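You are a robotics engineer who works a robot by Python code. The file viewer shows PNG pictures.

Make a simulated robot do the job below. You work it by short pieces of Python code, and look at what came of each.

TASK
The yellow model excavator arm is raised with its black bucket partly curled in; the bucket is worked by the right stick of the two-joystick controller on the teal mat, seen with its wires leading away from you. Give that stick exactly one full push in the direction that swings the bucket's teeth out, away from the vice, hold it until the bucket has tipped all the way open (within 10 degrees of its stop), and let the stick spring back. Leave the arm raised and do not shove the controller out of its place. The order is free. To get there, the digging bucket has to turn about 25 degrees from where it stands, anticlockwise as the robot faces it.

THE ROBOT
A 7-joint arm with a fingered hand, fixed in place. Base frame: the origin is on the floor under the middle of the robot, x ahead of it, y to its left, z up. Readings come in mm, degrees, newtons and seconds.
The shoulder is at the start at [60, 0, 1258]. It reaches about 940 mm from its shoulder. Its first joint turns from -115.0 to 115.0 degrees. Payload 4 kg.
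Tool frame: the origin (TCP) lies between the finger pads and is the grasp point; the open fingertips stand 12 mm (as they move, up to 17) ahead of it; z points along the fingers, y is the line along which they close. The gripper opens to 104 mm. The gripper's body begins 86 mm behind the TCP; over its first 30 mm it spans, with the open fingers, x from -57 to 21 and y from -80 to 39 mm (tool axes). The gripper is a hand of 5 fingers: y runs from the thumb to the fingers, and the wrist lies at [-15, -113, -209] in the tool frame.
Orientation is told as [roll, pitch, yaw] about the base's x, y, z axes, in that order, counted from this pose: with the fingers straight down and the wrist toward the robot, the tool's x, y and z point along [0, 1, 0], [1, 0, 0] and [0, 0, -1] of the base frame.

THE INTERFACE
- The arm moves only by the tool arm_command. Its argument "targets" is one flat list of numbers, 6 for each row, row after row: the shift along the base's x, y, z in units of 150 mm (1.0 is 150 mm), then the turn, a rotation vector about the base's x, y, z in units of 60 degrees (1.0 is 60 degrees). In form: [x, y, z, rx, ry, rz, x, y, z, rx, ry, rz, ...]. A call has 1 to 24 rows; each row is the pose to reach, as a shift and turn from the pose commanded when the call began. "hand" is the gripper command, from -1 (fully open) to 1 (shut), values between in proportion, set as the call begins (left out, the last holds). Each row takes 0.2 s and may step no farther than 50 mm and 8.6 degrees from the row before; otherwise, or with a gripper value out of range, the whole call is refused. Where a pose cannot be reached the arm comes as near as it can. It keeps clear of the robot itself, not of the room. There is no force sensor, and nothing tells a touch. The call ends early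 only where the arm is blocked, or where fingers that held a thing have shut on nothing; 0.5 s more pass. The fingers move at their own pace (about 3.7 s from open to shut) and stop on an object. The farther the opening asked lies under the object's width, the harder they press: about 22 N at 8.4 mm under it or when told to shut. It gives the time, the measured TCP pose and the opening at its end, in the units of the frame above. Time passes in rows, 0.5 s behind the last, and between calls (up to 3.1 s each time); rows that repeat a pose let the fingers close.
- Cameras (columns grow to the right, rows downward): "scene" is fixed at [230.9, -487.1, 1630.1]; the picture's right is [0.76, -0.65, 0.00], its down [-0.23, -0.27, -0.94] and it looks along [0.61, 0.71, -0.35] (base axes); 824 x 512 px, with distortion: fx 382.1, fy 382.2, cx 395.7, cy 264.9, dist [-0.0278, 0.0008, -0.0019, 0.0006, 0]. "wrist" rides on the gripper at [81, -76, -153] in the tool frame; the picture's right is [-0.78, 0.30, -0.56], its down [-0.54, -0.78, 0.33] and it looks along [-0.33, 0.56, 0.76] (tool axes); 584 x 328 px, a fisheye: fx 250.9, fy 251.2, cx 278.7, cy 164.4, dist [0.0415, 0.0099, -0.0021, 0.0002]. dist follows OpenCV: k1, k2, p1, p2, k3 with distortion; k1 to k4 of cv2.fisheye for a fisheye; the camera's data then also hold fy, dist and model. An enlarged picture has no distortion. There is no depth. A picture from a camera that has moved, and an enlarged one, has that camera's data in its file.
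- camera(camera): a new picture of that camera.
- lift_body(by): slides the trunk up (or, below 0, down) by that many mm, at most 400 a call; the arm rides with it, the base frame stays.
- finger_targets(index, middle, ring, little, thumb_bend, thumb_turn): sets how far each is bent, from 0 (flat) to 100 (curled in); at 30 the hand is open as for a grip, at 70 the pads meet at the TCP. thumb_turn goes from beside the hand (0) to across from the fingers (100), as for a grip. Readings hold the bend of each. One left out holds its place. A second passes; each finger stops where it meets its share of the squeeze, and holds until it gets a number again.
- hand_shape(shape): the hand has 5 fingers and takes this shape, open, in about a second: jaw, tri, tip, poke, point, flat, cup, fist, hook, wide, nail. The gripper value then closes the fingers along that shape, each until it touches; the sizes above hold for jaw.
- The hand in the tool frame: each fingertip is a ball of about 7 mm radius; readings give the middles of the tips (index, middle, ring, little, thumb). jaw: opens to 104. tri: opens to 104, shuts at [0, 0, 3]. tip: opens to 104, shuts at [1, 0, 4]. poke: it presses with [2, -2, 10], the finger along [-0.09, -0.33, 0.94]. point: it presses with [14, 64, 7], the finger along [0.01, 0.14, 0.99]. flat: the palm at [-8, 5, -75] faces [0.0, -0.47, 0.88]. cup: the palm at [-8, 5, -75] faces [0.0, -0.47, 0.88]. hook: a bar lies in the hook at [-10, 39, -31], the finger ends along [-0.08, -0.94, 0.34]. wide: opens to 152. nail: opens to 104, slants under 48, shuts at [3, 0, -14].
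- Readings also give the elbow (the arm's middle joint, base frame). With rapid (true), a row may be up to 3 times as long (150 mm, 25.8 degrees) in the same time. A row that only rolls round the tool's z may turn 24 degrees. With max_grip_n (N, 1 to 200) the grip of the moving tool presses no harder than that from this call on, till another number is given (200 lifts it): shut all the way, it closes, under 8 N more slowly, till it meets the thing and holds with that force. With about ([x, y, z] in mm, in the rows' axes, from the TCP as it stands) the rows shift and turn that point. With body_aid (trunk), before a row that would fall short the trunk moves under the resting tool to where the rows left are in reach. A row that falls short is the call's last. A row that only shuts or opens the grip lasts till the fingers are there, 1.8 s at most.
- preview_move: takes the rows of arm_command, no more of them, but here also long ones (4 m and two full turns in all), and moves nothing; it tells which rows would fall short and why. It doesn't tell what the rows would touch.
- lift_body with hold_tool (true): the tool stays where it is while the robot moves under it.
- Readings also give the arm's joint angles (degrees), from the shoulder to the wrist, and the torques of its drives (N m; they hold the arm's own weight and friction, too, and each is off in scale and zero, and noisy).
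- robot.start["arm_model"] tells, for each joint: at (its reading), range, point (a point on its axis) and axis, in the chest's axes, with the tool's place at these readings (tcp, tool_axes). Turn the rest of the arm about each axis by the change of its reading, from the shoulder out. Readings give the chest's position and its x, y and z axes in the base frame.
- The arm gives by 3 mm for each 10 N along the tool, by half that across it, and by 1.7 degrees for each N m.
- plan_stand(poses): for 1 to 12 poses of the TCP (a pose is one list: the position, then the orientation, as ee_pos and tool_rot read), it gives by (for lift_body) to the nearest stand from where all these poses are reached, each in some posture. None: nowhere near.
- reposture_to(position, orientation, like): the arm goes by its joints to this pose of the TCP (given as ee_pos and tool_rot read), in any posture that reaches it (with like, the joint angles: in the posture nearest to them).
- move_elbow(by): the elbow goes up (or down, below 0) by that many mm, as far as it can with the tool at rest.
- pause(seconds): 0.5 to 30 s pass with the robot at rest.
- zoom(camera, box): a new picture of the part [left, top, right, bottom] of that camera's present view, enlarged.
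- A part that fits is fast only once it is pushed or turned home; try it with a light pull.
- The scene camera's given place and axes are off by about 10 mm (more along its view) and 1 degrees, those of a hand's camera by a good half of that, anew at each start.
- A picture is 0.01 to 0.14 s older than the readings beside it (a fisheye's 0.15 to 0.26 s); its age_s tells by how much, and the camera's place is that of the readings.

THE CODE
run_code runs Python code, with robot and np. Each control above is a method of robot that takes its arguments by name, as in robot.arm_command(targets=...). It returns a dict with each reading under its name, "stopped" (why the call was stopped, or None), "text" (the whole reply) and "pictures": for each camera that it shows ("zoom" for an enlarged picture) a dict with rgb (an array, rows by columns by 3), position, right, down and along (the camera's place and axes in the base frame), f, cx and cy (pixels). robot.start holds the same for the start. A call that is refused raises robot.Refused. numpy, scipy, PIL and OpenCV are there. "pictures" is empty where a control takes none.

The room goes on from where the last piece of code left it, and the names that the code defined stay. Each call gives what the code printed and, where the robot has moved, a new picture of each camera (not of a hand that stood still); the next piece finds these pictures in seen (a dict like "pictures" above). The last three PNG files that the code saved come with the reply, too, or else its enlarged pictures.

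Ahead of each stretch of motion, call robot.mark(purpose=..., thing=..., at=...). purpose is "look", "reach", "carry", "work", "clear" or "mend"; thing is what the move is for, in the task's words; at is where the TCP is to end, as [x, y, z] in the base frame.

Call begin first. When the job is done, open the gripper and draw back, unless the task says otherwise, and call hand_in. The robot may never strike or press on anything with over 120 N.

Request:
begin()

```text
The code runs in /workdir/runs/start0.
time_s: 0.0
ee_pos: [119.2, 465.2, 1200.2]
tool_rot: [0.0, -0.1, 0.0]
width: 103.8
shape: jaw
bend: [30.0, 30.0, 30.0, 30.0, 30.0, 97.0]
fingertips: [[5.7, 58.2, 3.0], [-11.5, 58.1, 4.3], [-28.2, 59.1, 0.7], [-42.6, 57.3, -18.8], [0.3, -59.4, 2.2]]
joint angles: [-89.0, 24.4, 10.2, 94.3, -42.8, 73.6, 115.6]
joint torques: [0.78, -14.93, 0.25, -6.57, -0.85, 0.39, 0.0]
elbow: [63.8, 146.8, 1576.9]
trunk travel left (down, up): [-838.0, 152.0]
chest position: [0.2, 2.8, 1256.3]
chest axes: [[1.0, 0.0004, 0.0], [-0.0004, 1.0, -0.0021], [-0.0001, 0.0021, 1.0]]
at 0 s; pictures: scene, wrist
```

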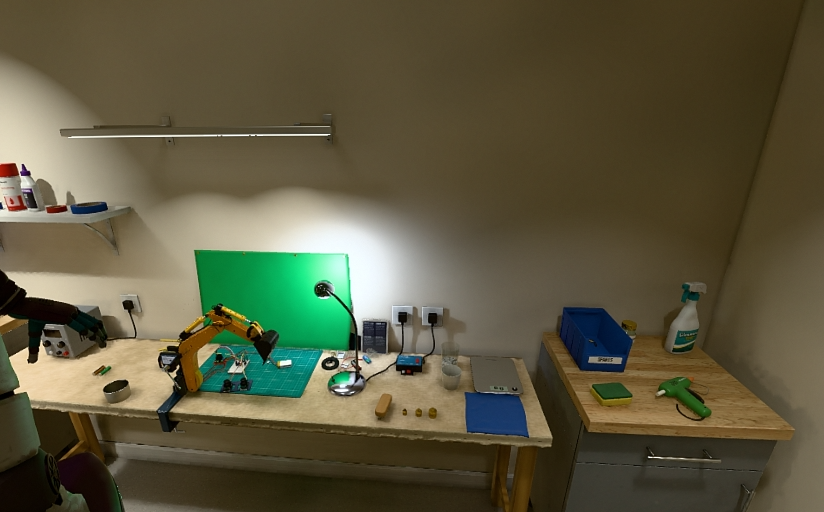

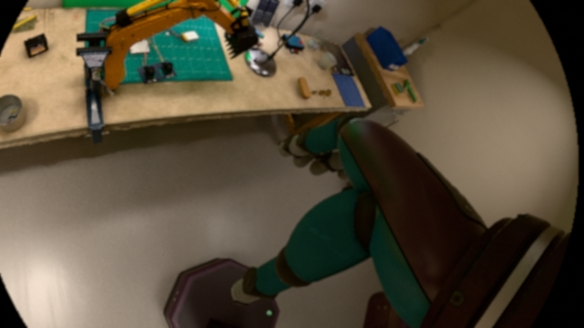

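```python
print(robot.start.keys())
for k,v in robot.start.items():
    if k not in('pictures','text'): print(k,v)
for c,p in robot.start['pictures'].items():
    print(c,{k:v for k,v in p.items() if k!='rgb'})
z1=robot.zoom(camera='scene',box=[140,290,340,440])
z2=robot.zoom(camera='scene',box=[200,340,290,405])
z3=robot.zoom(camera='wrist',box=[70,0,280,120])
for z in (z1,z2,z3):
    p=z['pictures']['zoom'];print(p['rgb'].shape,{k:v for k,v in p.items() if k!='rgb'})
```

```text
dict_keys(['stopped', 'text', 'time_s', 'ee_pos', 'tool_rot', 'width', 'shape', 'bend', 'fingertips', 'joint angles', 'joint torques', 'elbow', 'trunk travel left (down, up)', 'chest position', 'chest axes', 'pictures', 'arm_model'])
stopped None
time_s 0.0
ee_pos [119.2, 465.2, 1200.2]
tool_rot [0.0, -0.1, 0.0]
width 103.8
shape jaw
bend [30.0, 30.0, 30.0, 30.0, 30.0, 97.0]
fingertips [[5.7, 58.2, 3.0], [-11.5, 58.1, 4.3], [-28.2, 59.1, 0.7], [-42.6, 57.3, -18.8], [0.3, -59.4, 2.2]]
joint angles [-89.0, 24.4, 10.2, 94.3, -42.8, 73.6, 115.6]
joint torques [0.78, -14.93, 0.25, -6.57, -0.85, 0.39, 0.0]
elbow [63.8, 146.8, 1576.9]
trunk travel left (down, up) [-838.0, 152.0]
chest position [0.2, 2.8, 1256.3]
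chest axes [[1.0, 0.0004, 0.0], [-0.0004, 1.0, -0.0021], [-0.0001, 0.0021, 1.0]]
arm_model {'at': [-89.02, 24.44, 10.2, 94.33, -42.83, 73.56, 115.64], 'range': [[-112.0, 112.0], [-18.0, 155.0], [-147.0, 147.0], [2.0, 152.0], [-164.0, 164.0], [-115.0, 115.0], [-172.0, 172.0]], 'point': [[60.1, -2.4, -99.9], [60.1, -2.6, 0.1], [60.8, 40.6, 95.8], [62.6, 141.5, 319.0], [44.4, 238.5, 266.1], [5.9, 444.6, 153.5], [48.0, 444.8, 97.6]], 'axis': [[0.0, 0.0021, -1.0], [-0.9999, 0.0172, 0.0001], [0.0072, 0.4118, 0.9112], [-0.9868, -0.1445, 0.073], [-0.1618, 0.8661, -0.473], [-0.7203, -0.4313, -0.5433], [0.6012, 0.0026, -0.7991]], 'slides': [False, False, False, False, False, False, False], 'tcp': [119.3, 460.3, -55.8], 'tool_axes': [[-0.0003, 1.0, 0.003], [1.0, 0.0003, -0.0007], [-0.0007, 0.003, -1.0]]}
scene {'position': array([ 230.9, -487.1, 1630.1]), 'right': array([ 0.7627, -0.6468,  0.    ]), 'down': array([-0.2281, -0.269 , -0.9357]), 'along': array([ 0.6052,  0.7137, -0.3527]), 'f': 382.1, 'cx': 395.7, 'cy': 264.9, 'fy': 382.2, 'dist': array([-0.0278,  0.0008, -0.0019,  0.0006,  0.    ]), 'model': 'radial', 'age_s': 0.019}
wrist {'position': array([  41.6,  546.8, 1352.1]), 'right': array([ 0.2976, -0.7744,  0.5584]), 'down': array([-0.7764, -0.5367, -0.3304]), 'along': array([ 0.5555, -0.3353, -0.7609]), 'f': 250.9, 'cx': 278.7, 'cy': 164.4, 'fy': 251.2, 'dist': array([ 0.0415,  0.0099, -0.0021,  0.0002]), 'model': 'fisheye', 'age_s': 0.256}
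(511, 824, 3) {'position': array([ 230.9, -487.1, 1630.1]), 'right': array([ 0.7627, -0.6468,  0.    ]), 'down': array([-0.2281, -0.269 , -0.9357]), 'along': array([ 0.6052,  0.7137, -0.3527]), 'f': 1265.7, 'cx': 937.3, 'cy': -83.2, 'age_s': 0.019}
(511, 824, 3) {'position': array([ 230.9, -487.1, 1630.1]), 'right': array([ 0.7627, -0.6468,  0.    ]), 'down': array([-0.2281, -0.269 , -0.9357]), 'along': array([ 0.6052,  0.7137, -0.3527]), 'f': 2926.2, 'cx': 1578.3, 'cy': -578.1, 'age_s': 0.019}
(584, 584, 3) {'position': array([  41.6,  546.8, 1352.1]), 'right': array([ 0.2976, -0.7744,  0.5584]), 'down': array([-0.7764, -0.5367, -0.3304]), 'along': array([ 0.5555, -0.3353, -0.7609]), 'f': 466.9, 'cx': 581.1, 'cy': 562.2, 'age_s': 0.256}
at 0 s; pictures: 002_zoom.png, 003_zoom.png, 004_zoom.png
```

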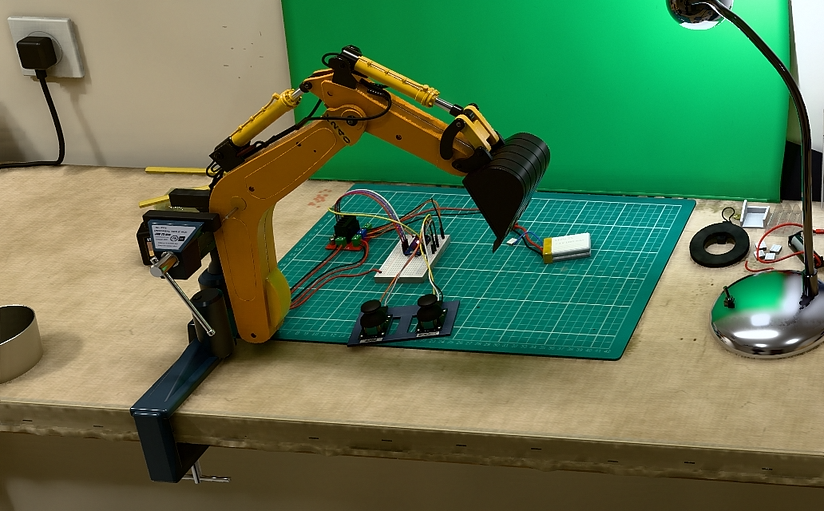

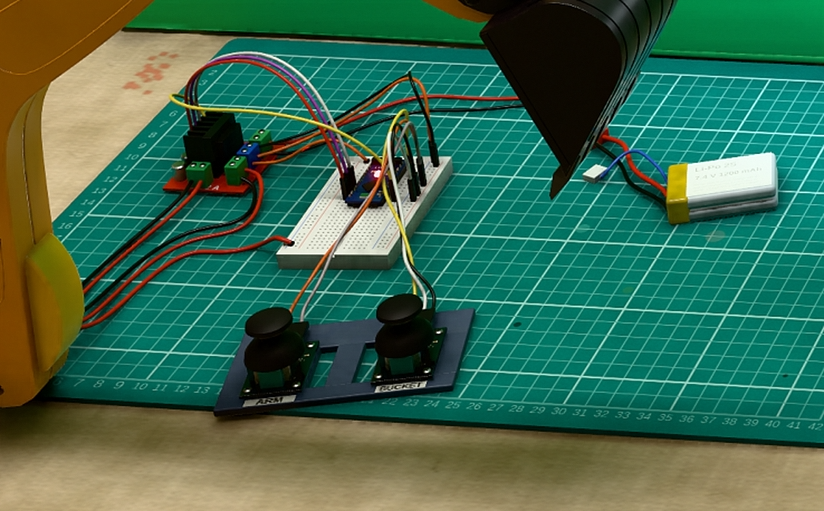

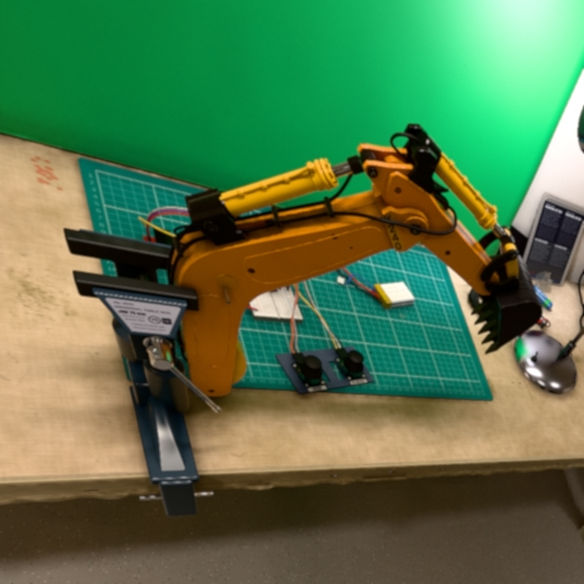

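```python
z4=robot.zoom(camera='scene',box=[215,370,260,398])
z5=robot.zoom(camera='wrist',box=[132,52,184,92])
z6=robot.zoom(camera='scene',box=[235,310,300,370])
for z in (z4,z5,z6):
    p=z['pictures']['zoom'];print(p['rgb'].shape,{k:v for k,v in p.items() if k!='rgb'})
```

```text
(511, 824, 3) {'position': array([ 230.9, -487.1, 1630.1]), 'right': array([ 0.7627, -0.6468,  0.    ]), 'down': array([-0.2281, -0.269 , -0.9357]), 'along': array([ 0.6052,  0.7137, -0.3527]), 'f': 5581.8, 'cx': 2745.9, 'cy': -1503.7, 'age_s': 0.019}
(584, 584, 3) {'position': array([  41.6,  546.8, 1352.1]), 'right': array([ 0.2976, -0.7744,  0.5584]), 'down': array([-0.7764, -0.5367, -0.3304]), 'along': array([ 0.5555, -0.3353, -0.7609]), 'f': 2003.7, 'cx': 1393.4, 'cy': 1134.1, 'age_s': 0.256}
(511, 824, 3) {'position': array([ 230.9, -487.1, 1630.1]), 'right': array([ 0.7627, -0.6468,  0.    ]), 'down': array([-0.2281, -0.269 , -0.9357]), 'along': array([ 0.6052,  0.7137, -0.3527]), 'f': 3207.9, 'cx': 1495.6, 'cy': -380.4, 'age_s': 0.019}
at 0 s; pictures: 005_zoom.png, 006_zoom.png, 007_zoom.png
```

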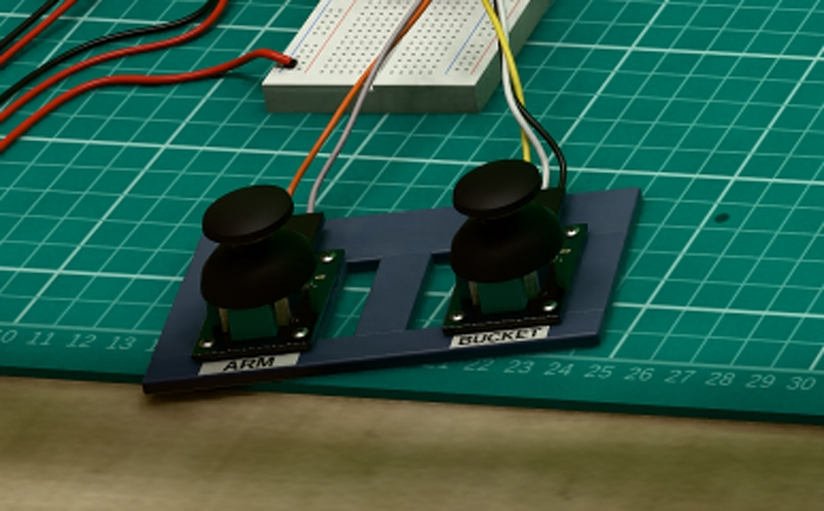

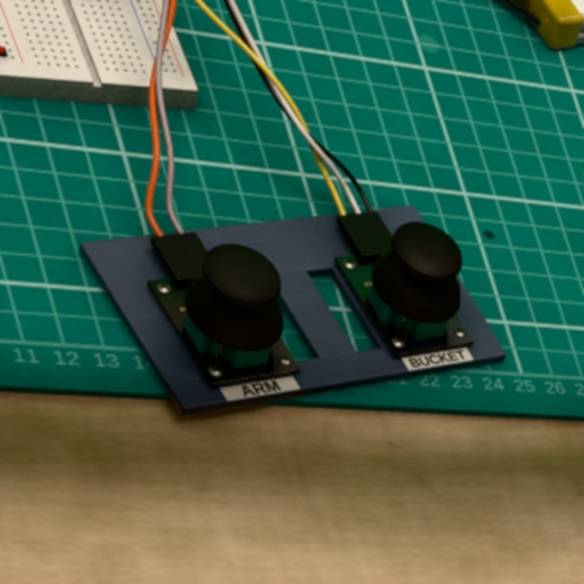

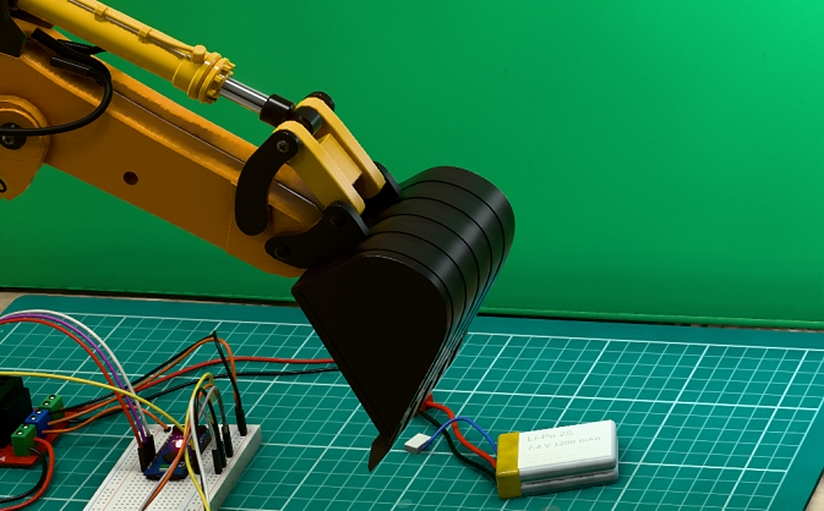

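```python
def ray(p,u,v):
    d=p['along']+p['right']*(u-p['cx'])/p['f']+p['down']*(v-p['cy'])/p['f']
    return np.array(p['position'],float),d/np.linalg.norm(d)
def tri(*obs):
    A=np.zeros((3,3));b=np.zeros(3);R=[]
    for p,u,v in obs:
        o,d=ray(p,u,v);M=np.eye(3)-np.outer(d,d);A+=M;b+=M@o;R.append((o,M))
    x=np.linalg.solve(A,b)
    return x,[round(float(np.linalg.norm(M@(x-o))),1) for o,M in R]
def proj(p,x):
    d=np.array(x,float)-p['position']
    return np.array([p['cx']+p['f']*(d@p['right'])/(d@p['along']),p['cy']+p['f']*(d@p['down'])/(d@p['along'])])
P=lambda z:z['pictures']['zoom']
np.set_printoptions(precision=1,suppress=True)
pts={'capR':((495,184),(427,248)),'capL':((247,211),(242,272)),'FL':((143,383),(181,409)),'FR':((599,336),(506,355)),'BR':((640,188),(414,207)),'dot':((722,217),(490,234)),
'scrRfl':((456,318),(398,343)),'scrRfr':((551,308),(460,334)),'scrLfl':((207,343),(215,372)),'scrLfr':((300,333),(286,362))}
X={}
for k,(a,b) in pts.items():
    X[k],r=tri((P(z4),*a),(P(z5),*b));print(k,X[k],r)
for k,(a,b) in {'matFR':((620,359),(492,400)),'matBL':((352,182),(80,157)),'tooth':((494,251),(487,352)),'top':((350,47),(415,127)),'pivot':((351,114),(417,223)),'boomfoot':((254,335),(215,393)),'handle':((212,333),(217,409)),'boomhole':((254,189),(251,270))}.items():
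    X[k],r=tri((P(z1),*a),(P(z3),*b));print(k,X[k],r)
```

```text
capR [542.7 729.6 764.8] [0.5, 0.5]
capL [493.2 760.9 762. ] [0.3, 0.3]
FL [461.5 756.2 728.8] [1.9, 1.9]
FR [552.2 699.  732.8] [0.1, 0.1]
BR [582.5 751.8 731.3] [0.9, 0.9]
dot [594.9 729.9 729.5] [1.2, 1.2]
scrRfl [526.9 724.4 735.4] [0.2, 0.2]
scrRfr [546.  713.2 735.4] [0.1, 0.1]
scrLfl [477.2 755.8 733.2] [1.4, 1.4]
scrLfr [495.6 743.8 734.2] [1.2, 1.2]
matFR [672.8 545.7 732.9] [0.6, 0.6]
matBL [ 575.2 1111.9  716.6] [4.2, 4.2]
tooth [574.9 585.6 892. ] [2.2, 2.2]
top [ 512.   722.4 1085. ] [5.5, 5.5]
pivot [ 494.9  692.2 1028.1] [3.2, 3.2]
boomfoot [385.4 811.3 744.9] [3.9, 3.9]
handle [346.3 779.8 787.1] [4.1, 4.1]
boomhole [415.1 793.2 924.9] [0.5, 0.5]
at 0 s; pictures: none, as the robot has not moved
```

```python
from scipy.spatial.transform import Rotation as Rot, Slerp
R0=np.array([[0,1,0],[1,0,0],[0,0,-1]],float).T
def Rof(rpy): return Rot.from_euler('xyz',rpy,degrees=True).as_matrix()@R0
def onz(p,u,v,z):
    o,d=ray(p,u,v);return o+d*(z-o[2])/d[2]
U=np.array([0.846,-0.533,0]);V=np.array([0.533,0.846,0]);Z=np.array([0,0,1.])
C=X['capR'].copy()
loc=lambda x:np.array([(x-C)@U,(x-C)@V,x[2]])
for k in X: print(k,loc(X[k]))
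for uv in [(0,400),(400,430),(820,457),(130,410),(165,412)]: print('edge',onz(P(z1),*uv,728),loc(onz(P(z1),*uv,728)))
print('lamp',loc(onz(P(z1),712,320,735)))
tipT=np.array([14,63,0.])
for rpy in ([0,-20,58],[0,-20,45],[-15,-20,45],[-10,-15,48]):
    R=Rof(rpy);tcp=C-20*U-R@tipT
    w=tcp+R@np.array([-15,-113,-209]);cam=tcp+R@np.array([81,-76,-153])
    print(rpy,'tcp',tcp,'wrist',w,np.hypot(w[0]-60,w[1]),'cam',loc(cam))
    print(robot.plan_stand(poses=[list(tcp)+rpy,list(tcp+20*U+25*V)+rpy,list(tcp-90*V+50*Z)+rpy])['text'])
z7=robot.zoom(camera='scene',box=[0,240,260,512])
z8=robot.zoom(camera='scene',box=[150,335,215,435])
```

```text
capR [  0.    0.  764.8]
capL [-58.5   0.1 762. ]
FL [-82.8 -20.8 728.8]
FR [ 24.3 -20.7 732.8]
BR [ 21.9  40.  731.3]
dot [ 44.   28.1 729.5]
scrRfl [-10.6 -12.8 735.4]
scrRfr [ 11.5 -12.1 735.4]
scrLfl [-69.3 -12.7 733.2]
scrLfr [-47.4 -13.1 734.2]
matFR [208.1 -86.2 732.9]
matBL [-176.3  340.8  716.6]
tooth [ 104.  -104.7  892. ]
top [ -22.2  -22.5 1085. ]
pivot [ -20.5  -57.1 1028.1]
boomfoot [-176.6  -14.7  744.9]
handle [-193.   -62.2  787.1]
boomhole [-141.9  -14.2  924.9]
edge [171.6 898.  728. ] [-403.7  -55.4  728. ]
edge [463.7 596.3 728. ] [   4.2 -154.9  728. ]
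edge [755.3 303.2 728. ] [ 407.1 -247.4  728. ]
edge [268.4 797.5 728. ] [-268.2  -88.8  728. ]
edge [294.4 771.8 728. ] [-232.6  -96.6  728. ]
lamp [301.6 -39.9 735. ]
[0, -20, 58] tcp [506.3 682.6 743.2] wrist [424.9 524.  901. ] 638.5047167709122 cam [ -86.3 -183.2  861. ]
by: None
[0, -20, 45] tcp [493.8 688.5 743.2] wrist [378.8 552.2 901. ] 637.6520543170315 cam [-125.8 -163.6  861. ]
by: -300.0
[-15, -20, 45] tcp [492.6 687.9 746.6] wrist [339.8 591.1 901.3] 653.9543981766907 cam [-160.5 -147.8  839.8]
by: None
[-10, -15, 48] tcp [494.9 685.3 750.8] wrist [369.8 578.5 922.9] 656.2283675246816 cam [-140.1 -152.   863.1]
by: None
at 0 s; pictures: scene, wrist, 012_zoom.png, 013_zoom.png
```

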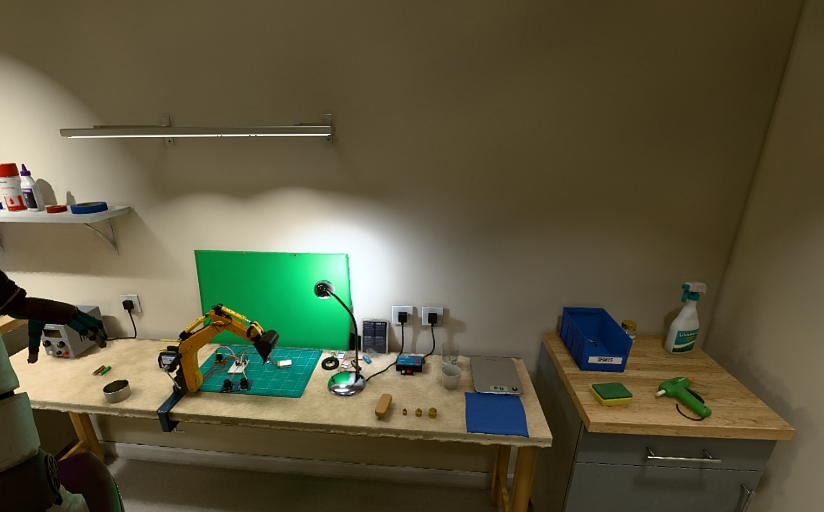

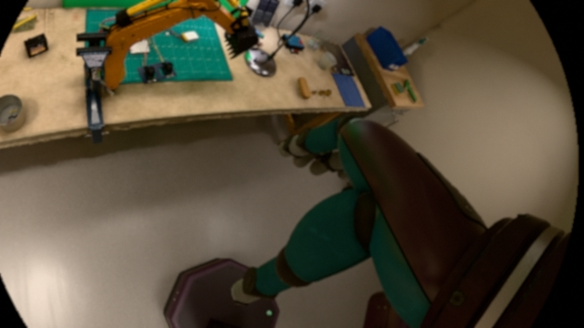

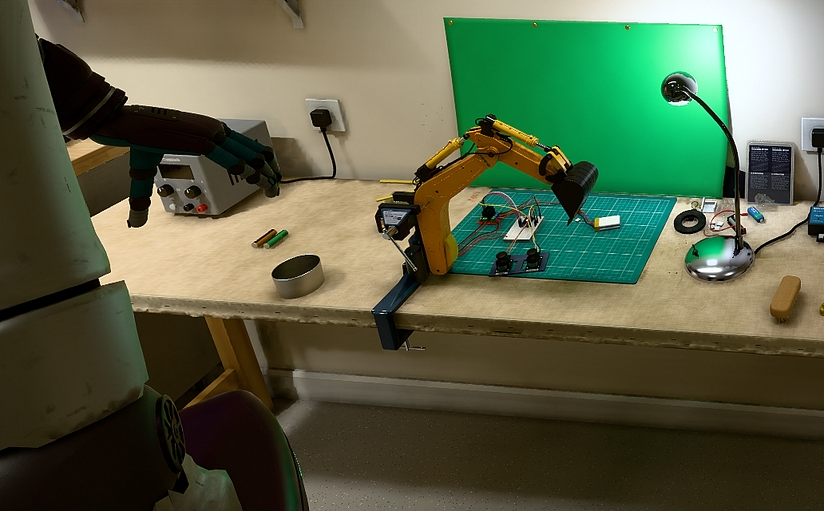

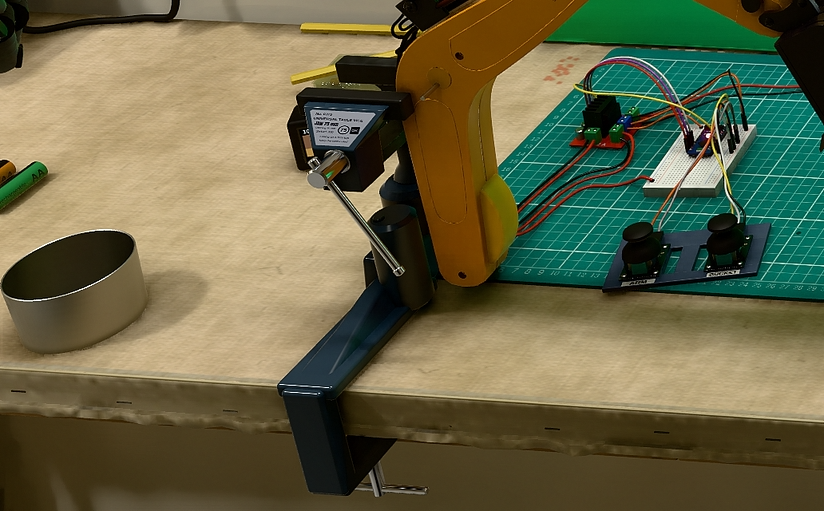

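```python
import time
for rpy in ([0,-20,50],[0,-25,50],[0,-30,50],[0,-25,42],[-10,-25,48],[0,-30,42]):
    R=Rof(rpy);tcp=C-20*U-R@tipT
    t=time.time()
    print(rpy,[robot.plan_stand(poses=[list(q)+rpy])['text'] for q in (tcp,tcp+20*U+25*V,tcp-90*V+50*Z)],round(time.time()-t,1))
am=robot.start['arm_model']
def fk(q):
    T=np.eye(4);pts=[]
    for i in range(7):
        p=np.array(am['point'][i]);a=np.array(am['axis'][i]);a=a/np.linalg.norm(a)
        pts.append(T[:3,:3]@p+T[:3,3])
        Ri=Rot.from_rotvec(a*np.radians(q[i]-am['at'][i])).as_matrix()
        Ti=np.eye(4);Ti[:3,:3]=Ri;Ti[:3,3]=p-Ri@p;T=T@Ti
    return T[:3,:3]@np.array(am['tcp'])+T[:3,3],T[:3,:3]@np.array(am['tool_axes']).T,np.array(pts)
print(fk(am['at']))
```

```text
[0, -20, 50] ['by: -300.0', 'by: -300.0', 'by: -200.0'] 0.4
[0, -25, 50] ['by: -300.0', 'by: -300.0', 'by: -200.0'] 0.4
[0, -30, 50] ['by: -400.0', 'by: -400.0', 'by: -200.0'] 0.4
[0, -25, 42] ['by: -300.0', 'by: -300.0', 'by: -200.0'] 0.4
[-10, -25, 48] ['by: -300.0', 'by: -300.0', 'by: -200.0'] 0.4
[0, -30, 42] ['by: -400.0', 'by: -400.0', 'by: -200.0'] 0.4
(array([119.3, 460.3, -55.8]), array([[-0.,  1., -0.],
       [ 1.,  0.,  0.],
       [ 0., -0., -1.]]), array([[ 60.1,  -2.4, -99.9],
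       [ 60.1,  -2.6,   0.1],
       [ 60.8,  40.6,  95.8],
       [ 62.6, 141.5, 319. ],
       [ 44.4, 238.5, 266.1],
       [  5.9, 444.6, 153.5],
       [ 48. , 444.8,  97.6]]))
at 0 s; pictures: scene, wrist
```

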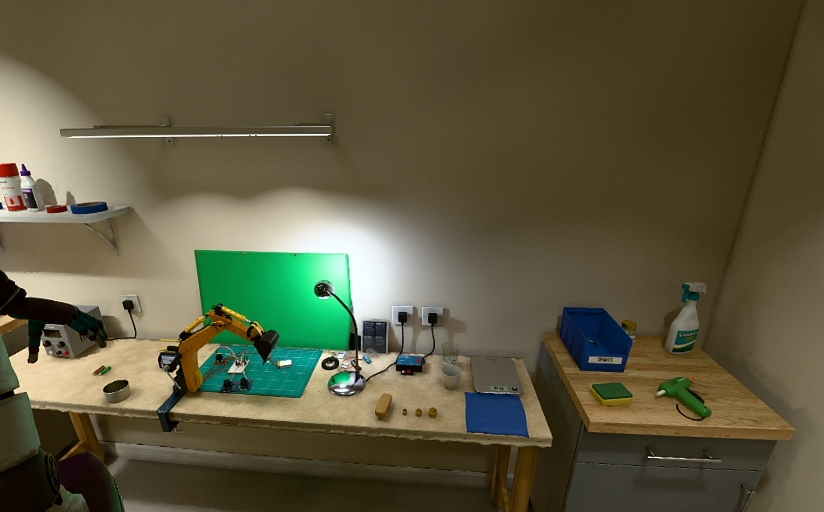

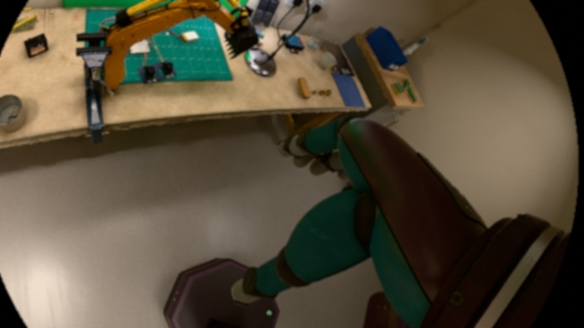

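```python
rpy=[0,-20,47];Rg=Rof(rpy)
tcp_goal=C-22*U-Rg@tipT
robot.mark(purpose='reach',thing='right stick of the two-joystick controller',at=[float(v) for v in tcp_goal])
r=robot.hand_shape(shape='point');print(r['text'])
r=robot.lift_body(by=-300);print(r['text'])
z9=robot.zoom(camera='scene',box=[0,370,150,480])
z10=robot.zoom(camera='wrist',box=[200,60,420,300])
z11=robot.zoom(camera='wrist',box=[40,0,260,120])
```

```text
time_s: 1.6
ee_pos: [119.3, 464.9, 1200.2]
tool_rot: [0.0, -0.1, 0.0]
width: 0.2
shape: point
bend: [26.0, 96.0, 97.0, 95.0, 98.0, 61.0]
fingertips: [[14.7, 62.2, 1.4], [-9.7, -8.3, -52.8], [-24.1, -10.0, -59.3], [-38.0, -10.9, -59.3], [18.2, 34.4, -28.0]]
joint angles: [-89.0, 24.4, 10.2, 94.3, -42.8, 73.6, 115.6]
joint torques: [0.29, -14.44, 0.39, -6.59, -0.76, 0.46, -0.06]
elbow: [63.8, 146.8, 1576.9]
trunk travel left (down, up): [-838.0, 152.0]
chest position: [0.2, 2.8, 1256.3]
chest axes: [[1.0, 0.0, 0.0001], [0.0, 1.0, -0.0021], [-0.0001, 0.0021, 1.0]]
time_s: 5.7
ee_pos: [119.1, 464.9, 902.0]
tool_rot: [0.0, 0.0, 0.0]
width: 0.2
shape: point
bend: [29.0, 100.0, 100.0, 100.0, 98.0, 87.0]
fingertips: [[12.6, 57.7, 3.3], [-9.5, -7.9, -58.4], [-24.6, -9.7, -61.9], [-36.7, -10.1, -67.3], [17.8, 31.2, -27.1]]
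joint angles: [-89.0, 24.3, 10.2, 94.2, -42.7, 73.7, 115.4]
joint torques: [0.67, -13.91, 0.26, -6.46, -0.77, 0.34, 0.02]
elbow: [63.1, 142.6, 1277.6]
trunk travel left (down, up): [-538.0, 452.0]
chest position: [0.7, 3.5, 957.7]
chest axes: [[1.0, 0.0, 0.0001], [0.0, 1.0, -0.0021], [-0.0001, 0.0021, 1.0]]
at 6 s; pictures: scene, wrist, 036_zoom.png, 037_zoom.png, 038_zoom.png
```

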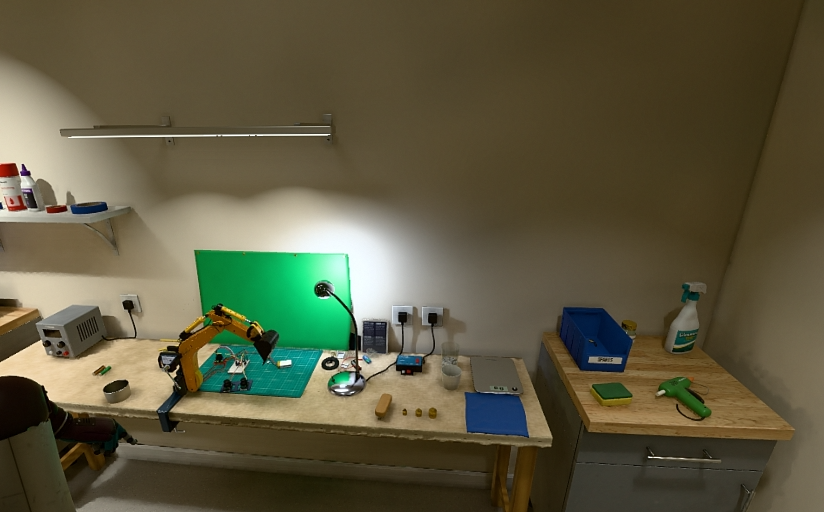

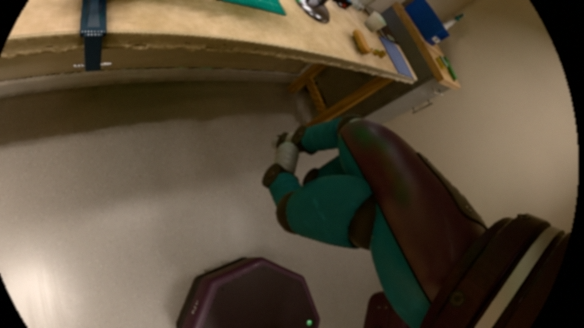

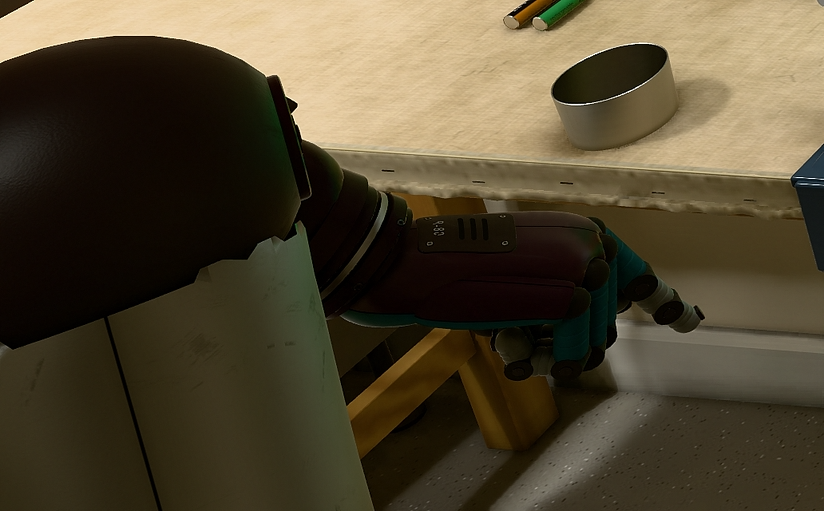

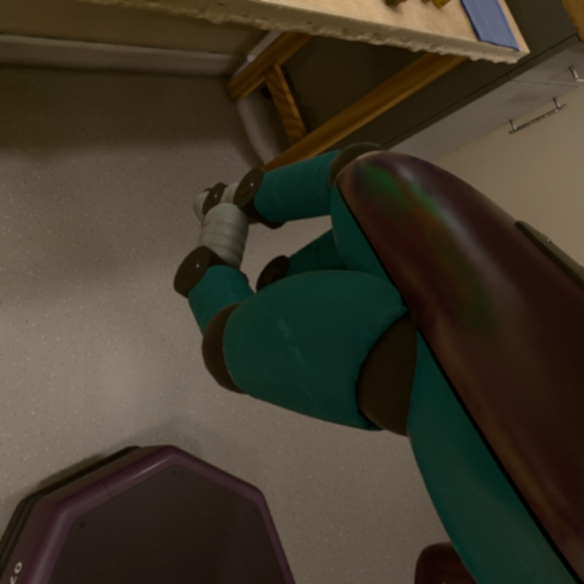

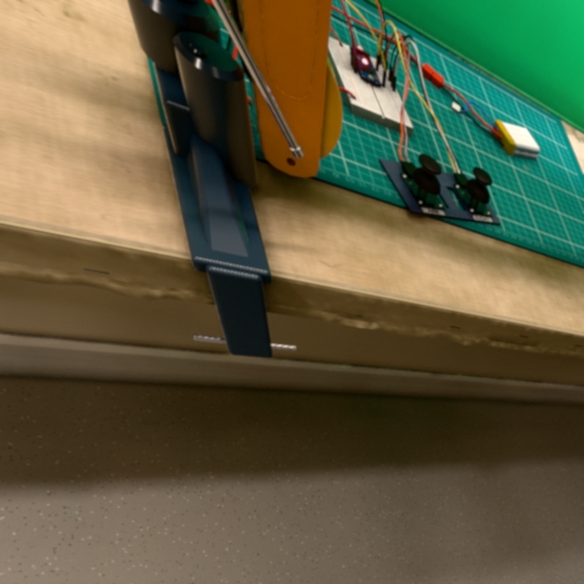

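```python
tipT=np.array(r['fingertips'][0])
cmd_p=np.array(r['ee_pos']);cmd_R=Rof(r['tool_rot'])
def rows_for(poses):
    out=[]
    for p,R in poses:
        out+=list((p-cmd_p)/150)+list(np.degrees(Rot.from_matrix(R@cmd_R.T).as_rotvec())/60)
    return [float(v) for v in out]
def W(u,v,dz): return C+u*U+v*V+dz*Z
def path(tip1,R1,n,via=None,rotend=0.8):
    tip0=cmd_p+cmd_R@tipT;sl=Slerp([0,1],Rot.from_matrix([cmd_R,R1]));out=[]
    for i in range(1,n+1):
        t=i/n;s=t*t*(3-2*t);tr=min(1,t/rotend);R=sl(tr*tr*(3-2*tr)).as_matrix()
        tp=tip0+(tip1-tip0)*s if via is None else (1-s)**2*tip0+2*s*(1-s)*via+s*s*tip1
        out.append((tp-R@tipT,R))
    return out
for k,(a,b) in {'screw':((157,270),(158,355)),'jawR':((212,218),(196,295)),'jawL':((144,216),(75,277)),'bucketpin':((457,165),(487,285))}.items():
    X[k],e=tri((P(z1),*a),(P(z3),*b));print(k,loc(X[k]),e)
nB=np.array([0.72,0.69,0]);nB/=np.linalg.norm(nB)
def onplane(p,u,v,x0,n):
    o,d=ray(p,u,v);return o+d*((x0-o)@n)/(d@n)
obs=[X[k] for k in('screw','jawR','jawL','bucketpin','handle','tooth','boomfoot')]
for uv in [(290,295),(277,250),(275,205),(300,182),(345,148),(365,135),(410,157),(460,178),(480,215),(494,251)]:
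    for off in (-15,0,30):
        obs.append(onplane(P(z1),*uv,X['boomhole']+off*nB,nB))
    print(uv,loc(obs[-2]))
obs=np.array(obs)
hand=[(tipT,8),((15,58,-40),11),((12,50,-80),15),((-45,35,-85),15),((-45,20,-45),12),((20,0,-20),11),((-15,-20,-120),42),((-15,-70,-165),45),((-15,-113,-209),55),((81,-76,-153),30)]
ps=path(W(-12,-25,65),Rg,16,via=W(-50,-220,80))
for p,R in ps:
    print(loc(p+R@tipT),round(min(np.min(np.linalg.norm(obs-(p+R@np.array(c)),axis=1))-rad for c,rad in hand)))
print(robot.preview_move(targets=rows_for(ps))['text'])
print(robot.preview_move(targets=rows_for(ps+[(W(-24,0,0)-Rg@tipT,Rg),(W(0,25,0)-Rg@tipT,Rg)]))['text'])
```

```text
screw [-233.2  -48.4  860.1] [1.0, 1.0]
jawR [-187.7  -14.   894.2] [0.2, 0.2]
jawL [-264.2   11.6  886.1] [0.7, 0.7]
bucketpin [ 75.5 -79.5 977.7] [3.8, 3.8]
(290, 295) [-128.6  -17.5  796.9]
(277, 250) [-132.   -16.6  852.2]
(275, 205) [-123.8  -18.7  906.8]
(300, 182) [-92.6 -26.5 935.8]
(345, 148) [-39.5 -39.7 978.2]
(365, 135) [-16.8 -45.4 994.3]
(410, 157) [ 24.6 -55.7 972.2]
(460, 178) [ 71.4 -67.4 951.5]
(480, 215) [ 85.9 -71.  909.9]
(494, 251) [ 94.8 -73.2 868.2]
[-172.4 -404.1  897.5] 352
[-164.6 -392.1  894.1] 340
[-152.8 -373.5  889.1] 322
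[-138.2 -349.3  882.8] 300
[-121.8 -320.6  875.8] 273
[-104.7 -288.4  868.5] 242
[ -87.8 -254.   861.3] 210
[ -71.8 -218.3  854.5] 179
[ -57.3 -182.5  848.4] 150
[ -44.8 -147.7  843.2] 125
[ -34.3 -115.1  838.8] 103
[-26.  -85.8 835.4] 77
[-19.8 -60.9 832.9] 58
[-15.4 -41.7 831.1] 47
[-12.9 -29.4 830.1] 41
[-12.  -25.  829.8] 39
every row is in reach
fingertips at the last pose, as now bent (base frame): [[519.0, 714.0, 829.0], [480.0, 639.0, 864.0], [489.0, 626.0, 867.0], [496.0, 616.0, 872.0], [491.0, 692.0, 848.0]]
every row is in reach
fingertips at the last pose, as now bent (base frame): [[556.0, 750.0, 764.0], [517.0, 675.0, 799.0], [526.0, 662.0, 802.0], [533.0, 652.0, 807.0], [528.0, 728.0, 783.0]]
at 6 s; pictures: scene, wrist
```

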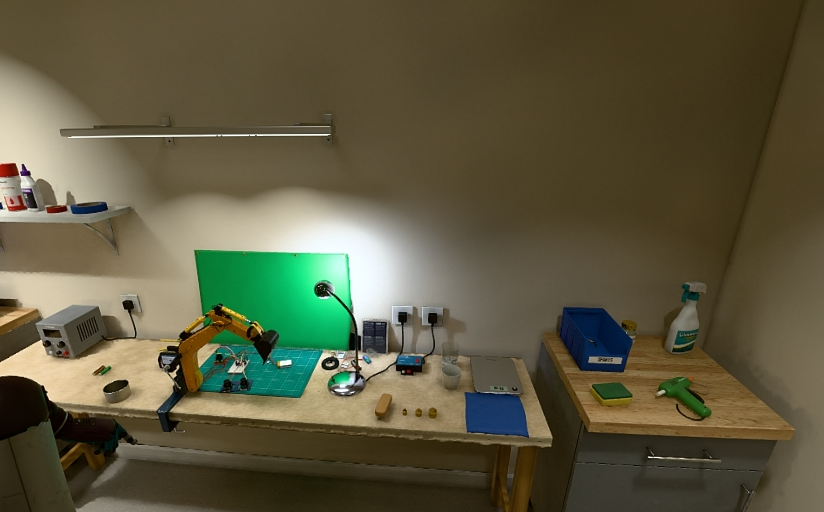

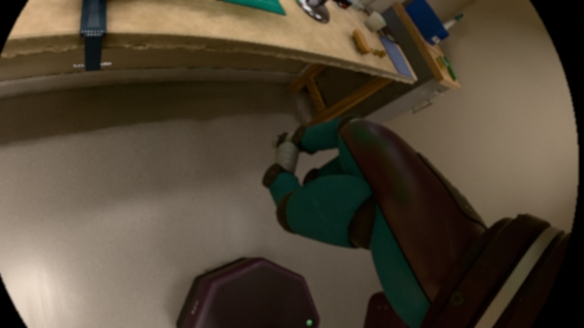

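```python
import cv2
from PIL import Image, ImageDraw
def wproj(p,x):
    d=np.array(x,float)-p['position'];c=np.array([d@p['right'],d@p['down'],d@p['along']])
    rr=np.hypot(c[0],c[1]);th=np.arctan2(rr,c[2]);k=p['dist']
    td=th*(1+k[0]*th**2+k[1]*th**4+k[2]*th**6+k[3]*th**8)
    return np.array([p['cx']+p['f']*td*c[0]/rr,p['cy']+p['fy']*td*c[1]/rr])
print(wproj(seen['wrist'],C))
rB=r
zB_s=robot.zoom(camera='scene',box=[105,422,150,450])
zB_f=robot.zoom(camera='wrist',box=[255,115,315,175])
tipW=np.array(r['ee_pos'])+Rof(r['tool_rot'])@tipT
print(proj(P(zB_s),tipW),proj(P(zB_f),tipW),P(zB_f)['f'],P(zB_s)['f'])
print(proj(P(zB_f),np.array(r['ee_pos'])+Rof(r['tool_rot'])@np.array(r['fingertips'][4])))
for k in ('capR','capL','FL','FR'): print(k,proj(P(z11),X[k]))
```

```text
[205.8 -19.5]
[359.6 361.3] [297.4 298.2] 2178.6 5581.8
[373.5 356.4]
capR [475.  189.5]
capL [423.4 180.2]
FL [404.7 224.4]
FR [493.6 234.5]
at 6 s; pictures: 043_zoom.png, 044_zoom.png
```

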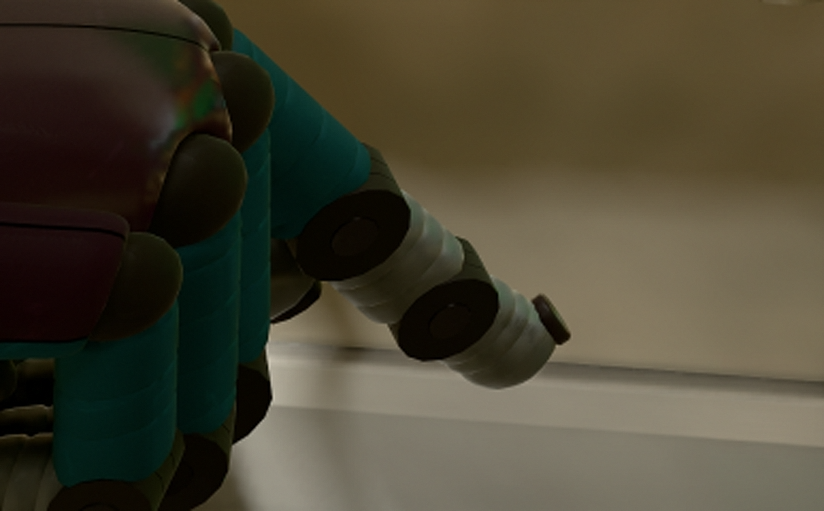

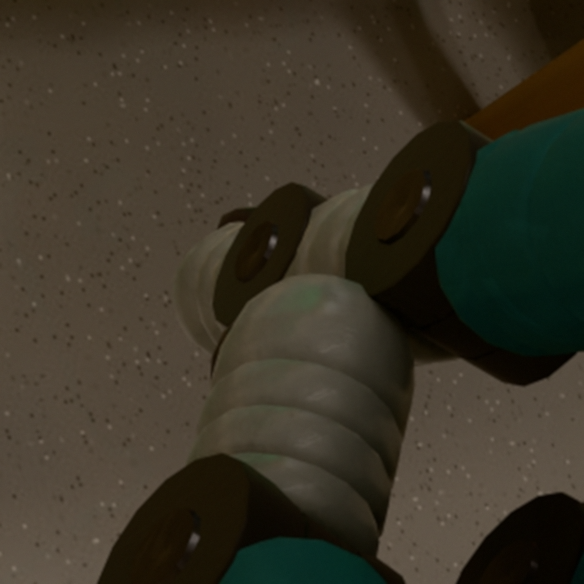

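```python
from scipy.optimize import least_squares
OBS=[] # cam, pic, name or fixed point, u, v, sigma px
for k,(a,b) in pts.items():
    OBS.append(('s',P(z4),k,*a,2.5));OBS.append(('w',P(z5),k,*b,2.5))
for k,(a,b) in {'matFR':((620,359),(492,400)),'pivot':((351,114),(417,223)),'boomfoot':((254,335),(215,393)),'handle':((212,333),(217,409)),'boomhole':((254,189),(251,270)),'screw':((157,270),(158,355))}.items():
    OBS.append(('s',P(z1),k,*a,2));OBS.append(('w',P(z3),k,*b,2))
for k,b in {'capR':(483,176),'capL':(430,164),'FL':(411,211),'FR':(500,223),'boomfoot':(291,161),'handle':(298,154)}.items():
    OBS.append(('w',P(z11),k,*b,1.5))
OBS.append(('s',P(zB_s),tipW,502,335,6));OBS.append(('w',P(zB_f),tipW,248,291,6))
def corr(p,e):
    A=np.array([p['right'],p['down'],p['along']]).T
    A2=A@Rot.from_rotvec(np.radians(e[3:6])).as_matrix()
    q=dict(p);q['position']=p['position']+A@e[:3];q['right'],q['down'],q['along']=A2.T
    return q
def BA(show=True):
    global ES,EW,XB
    names=sorted({o[2] for o in OBS if isinstance(o[2],str)})
    def res(x):
        out=list(x[:6]/np.array([10,10,15,1,1,1]))+list(x[6:12]/np.array([5,5,7,.6,.6,.6]))
        for c,p,k,u,v,s in OBS:
            pt=x[12+3*names.index(k):15+3*names.index(k)] if isinstance(k,str) else k
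            out+=list((proj(corr(p,x[:6] if c=='s' else x[6:12]),pt)-[u,v])/s)
        return np.array(out)
    x0=np.concatenate([np.zeros(12)]+[X.get(k,C) for k in names])
    s=least_squares(res,x0,loss='soft_l1');cov=np.linalg.inv(s.jac.T@s.jac);sd=np.sqrt(np.diag(cov))
    ES,EW=s.x[:6],s.x[6:12];XB={k:s.x[12+3*i:15+3*i] for i,k in enumerate(names)}
    print('ES',ES.round(2).tolist(),'EW',EW.round(2).tolist(),'rms',np.sqrt(np.mean(s.fun**2)))
    if show:
        for i,k in enumerate(names): print(k,XB[k],sd[12+3*i:15+3*i])
        for o,e in zip(OBS,s.fun[12:].reshape(-1,2)):
            if np.abs(e).max()>1.5: print('res',o[0],o[2],o[3:5],e)
BA()
print(np.linalg.norm(XB['capR']-XB['capL']),np.linalg.norm(XB['FR']-XB['FL']))
```

```text
ES [2.92, -1.9, -20.66, 0.43, -0.61, -0.12] EW [3.08, -1.2, 6.06, -0.41, 0.51, -0.22] rms 0.40406445081187
BR [557.2 728.1 761.5] [5.4 5.3 3.8]
FL [439.4 730.8 761.1] [4.4 4.3 3. ]
FR [529.1 678.7 761.2] [4.9 4.7 3.3]
boomfoot [364.6 783.9 779.4] [4.6 4.8 3.7]
boomhole [391.  764.2 953.4] [3.7 3.9 4. ]
capL [469.7 735.8 792.8] [4.4 4.4 3.2]
capR [518.7 707.2 793.4] [4.7 4.7 3.3]
dot [569.9 707.7 758.6] [5.4 5.3 3.8]
handle [327. 751. 820.] [3.7 3.9 3. ]
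matFR [651.6 533.4 755.7] [6.3 6.2 5. ]
pivot [ 471.4  674.7 1047.1] [3.6 3.9 4. ]
scrLfl [454.6 730.8 764.9] [4.5 4.4 3.2]
scrLfr [472.8 719.8 765.2] [4.6 4.5 3.2]
scrRfl [503.7 702.1 765.1] [4.7 4.7 3.3]
scrRfr [522.6 691.8 764.5] [4.9 4.8 3.4]
screw [298.8 779.6 894.6] [3.6 3.9 4.7]
56.7639558802809 103.70714582342409
at 6 s; pictures: none, as the robot has not moved
```

```python
C=XB['capR'].copy()
U=XB['capR']-XB['capL']+XB['FR']-XB['FL'];U[2]=0;U/=np.linalg.norm(U);V=np.cross(Z,U);print(np.degrees(np.arctan2(V[1],V[0])))
rpy=[0,-20,49];Rg=Rof(rpy)
def go(ps,**kw):
    global cmd_p,cmd_R,r
    r=robot.arm_command(targets=rows_for(ps),**kw)
    cmd_p,cmd_R=ps[-1][0].copy(),ps[-1][1].copy()
    print('t',r['time_s'],'stopped',r['stopped'],'ee',r['ee_pos'],r['tool_rot'],'err',np.array(r['ee_pos'])-cmd_p,'tip',loc(tipnow()),r['fingertips'][0])
    return r
def tipnow(): return np.array(r['ee_pos'])+Rof(r['tool_rot'])@np.array(r['fingertips'][0])
robot.mark(purpose='reach',thing='right stick of the two-joystick controller',at=[float(v) for v in W(-24,0,0)-Rg@tipT])
go(path(W(-18,-25,62),Rg,16,via=W(-50,-200,80)))
print(r['text'])
w=robot.camera(camera='wrist')['pictures']['wrist']
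c=wproj(corr(w,EW),W(-20,0,-15));print(c)
zC_w=robot.zoom(camera='wrist',box=[c[0]-60,c[1]-60,c[0]+60,c[1]+60])
zC_s=robot.zoom(camera='scene',box=[200,345,280,400])
rC=r
```

```text
59.81229699429633
t 10.0 stopped None ee [464.1, 644.8, 837.6] [0.1, -19.8, 48.9] err [ 0.3  0.2 -1.2] tip [-17.7 -24.6 854.1] [12.6, 57.7, 3.3]
time_s: 10.0
ee_pos: [464.1, 644.8, 837.6]
tool_rot: [0.1, -19.8, 48.9]
width: 0.2
shape: point
bend: [29.0, 100.0, 100.0, 100.0, 98.0, 87.0]
fingertips: [[12.6, 57.7, 3.3], [-9.5, -7.9, -58.4], [-24.6, -9.7, -61.9], [-36.7, -10.1, -67.3], [17.8, 31.2, -27.1]]
joint angles: [-56.7, 52.5, 4.3, 67.6, -74.7, 10.9, 77.4]
joint torques: [0.99, -22.98, 0.93, -7.34, -0.15, -0.14, -0.02]
elbow: [212.6, 233.0, 1174.5]
joints allow a turn about the tool's z of: [80.0, -10.0]
trunk travel left (down, up): [-538.0, 452.0]
chest position: [0.4, 2.7, 959.1]
chest axes: [[1.0, 0.0, -0.0011], [0.0, 1.0, -0.0026], [0.0011, 0.0026, 1.0]]
[231.5 171.3]
at 10 s; pictures: scene, wrist, 047_zoom.png, 048_zoom.png
```

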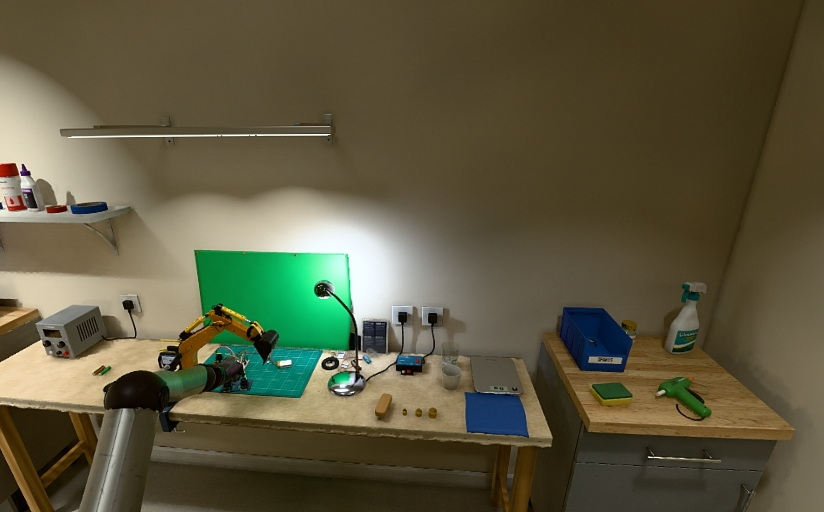

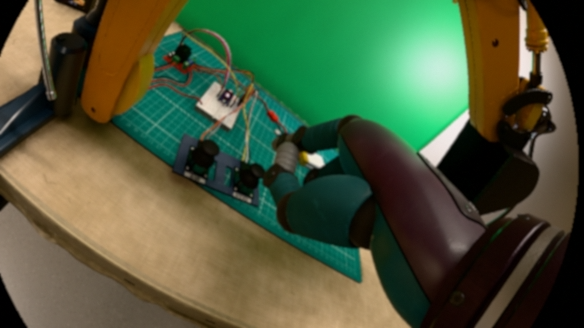

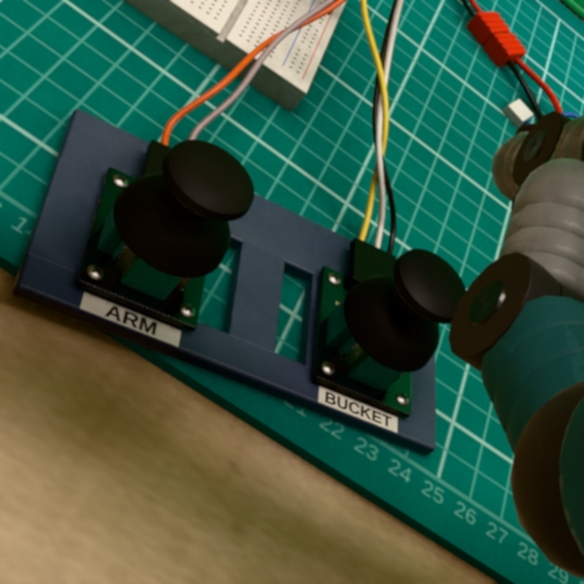

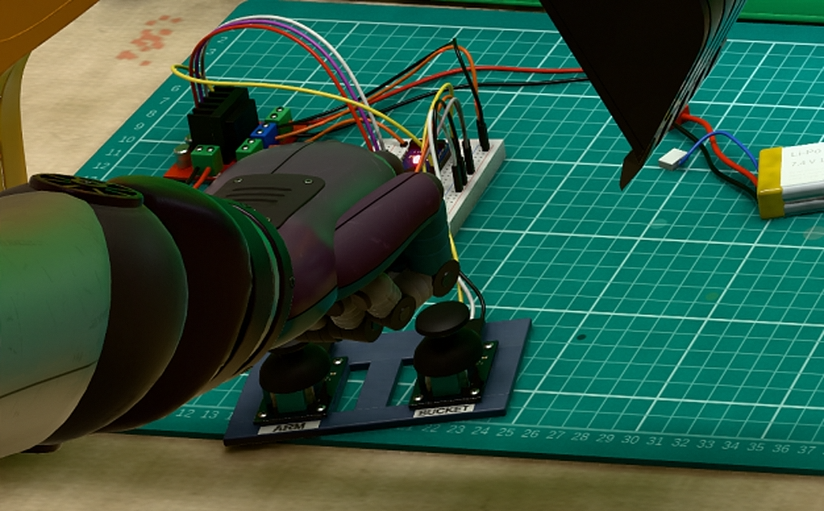

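```python
for k,b in {'capR':(431,283),'capL':(210,177),'FL':(15,288),'FR':(434,448),'scrRfl':(328,368),'scrRfr':(403,399),'scrLfl':(95,272),'scrLfr':(188,311)}.items():
    print(k,proj(corr(P(zC_w),EW),XB[k]),b)
    OBS.append(('w',P(zC_w),k,*b,2.5))
OBS+= [('w',P(zC_w),'BL',78,110,2.5),('w',P(z5),'BL',81,243,2.5),('w',P(zC_w),'scrRbl',335,279,2.5),('w',P(z5),'scrRbl',350,264,2.5),('w',P(zC_w),'scrLbl',120,181,2.5),('w',P(z5),'scrLbl',164,289,2.5)]
BA()
def gam(im,g=0.55): return (255*(im/255.)**g).astype(np.uint8)
zC_r=robot.zoom(camera='wrist',box=[222,152,274,204])
zC_b=robot.zoom(camera='wrist',box=[30,60,130,140])
zC_sr=robot.zoom(camera='scene',box=[228,370,258,392])
Image.fromarray(gam(P(zC_r)['rgb'])).resize((1168,1168),Image.BICUBIC).save('a.png')
Image.fromarray(gam(P(zC_sr)['rgb'])).save('b.png')
Image.fromarray(gam(P(zC_b)['rgb'])).save('c.png')
```

```text
capR [415.5 286.7] (431, 283)
capL [194.1 182.7] (210, 177)
FL [  0.9 289.6] (15, 288)
FR [416.8 452.5] (434, 448)
scrRfl [309.8 372.8] (328, 368)
scrRfr [384.2 403.3] (403, 399)
scrLfl [ 78.8 277.5] (95, 272)
scrLfr [171.1 315.8] (188, 311)
ES [4.09, -0.05, -27.78, 0.72, -0.55, -0.21] EW [2.25, -0.84, 4.26, -0.37, 0.7, 0.14] rms 0.4399907859756592
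BL [469.1 778.5 765.9] [2.6 2.2 2.6]
BR [558.9 726.7 765.4] [3.3 2.5 2.6]
FL [440.9 730.2 763.7] [2.5 1.8 2.3]
FR [530.8 677.5 764.7] [3.  1.9 2.2]
boomfoot [366.1 783.7 781.6] [3.  2.7 3.3]
boomhole [391.7 763.3 956.8] [2.3 2.3 2.8]
capL [471.2 735.  796. ] [2.5 1.9 2.1]
capR [520.3 706.  796.8] [2.8 1.9 2. ]
dot [571.6 706.4 762.5] [3.4 2.5 2.6]
handle [328.3 751.1 821.9] [2.4 1.8 2.6]
matFR [653.5 531.8 759.1] [4.6 3.8 4.4]
pivot [ 471.7  673.6 1050.3] [2.5 2.1 2.3]
scrLbl [469.7 754.3 769.8] [2.8 2.2 2.9]
scrLfl [456.2 730.2 768. ] [2.6 1.9 2.3]
scrLfr [474.4 719.  768.5] [2.7 1.9 2.3]
scrRbl [520.7 726.2 768.6] [4.  2.5 3.7]
scrRfl [505.4 700.9 768.7] [2.8 1.9 2.2]
scrRfr [524.3 690.3 768.3] [2.9 2.  2.3]
screw [299.6 778.8 897.7] [2.4 2.7 4.6]
res w boomfoot (215, 393) [-1.6 -1. ]
res w screw (158, 355) [-0.3  1.5]
at 10 s; pictures: a.png, b.png, c.png
```

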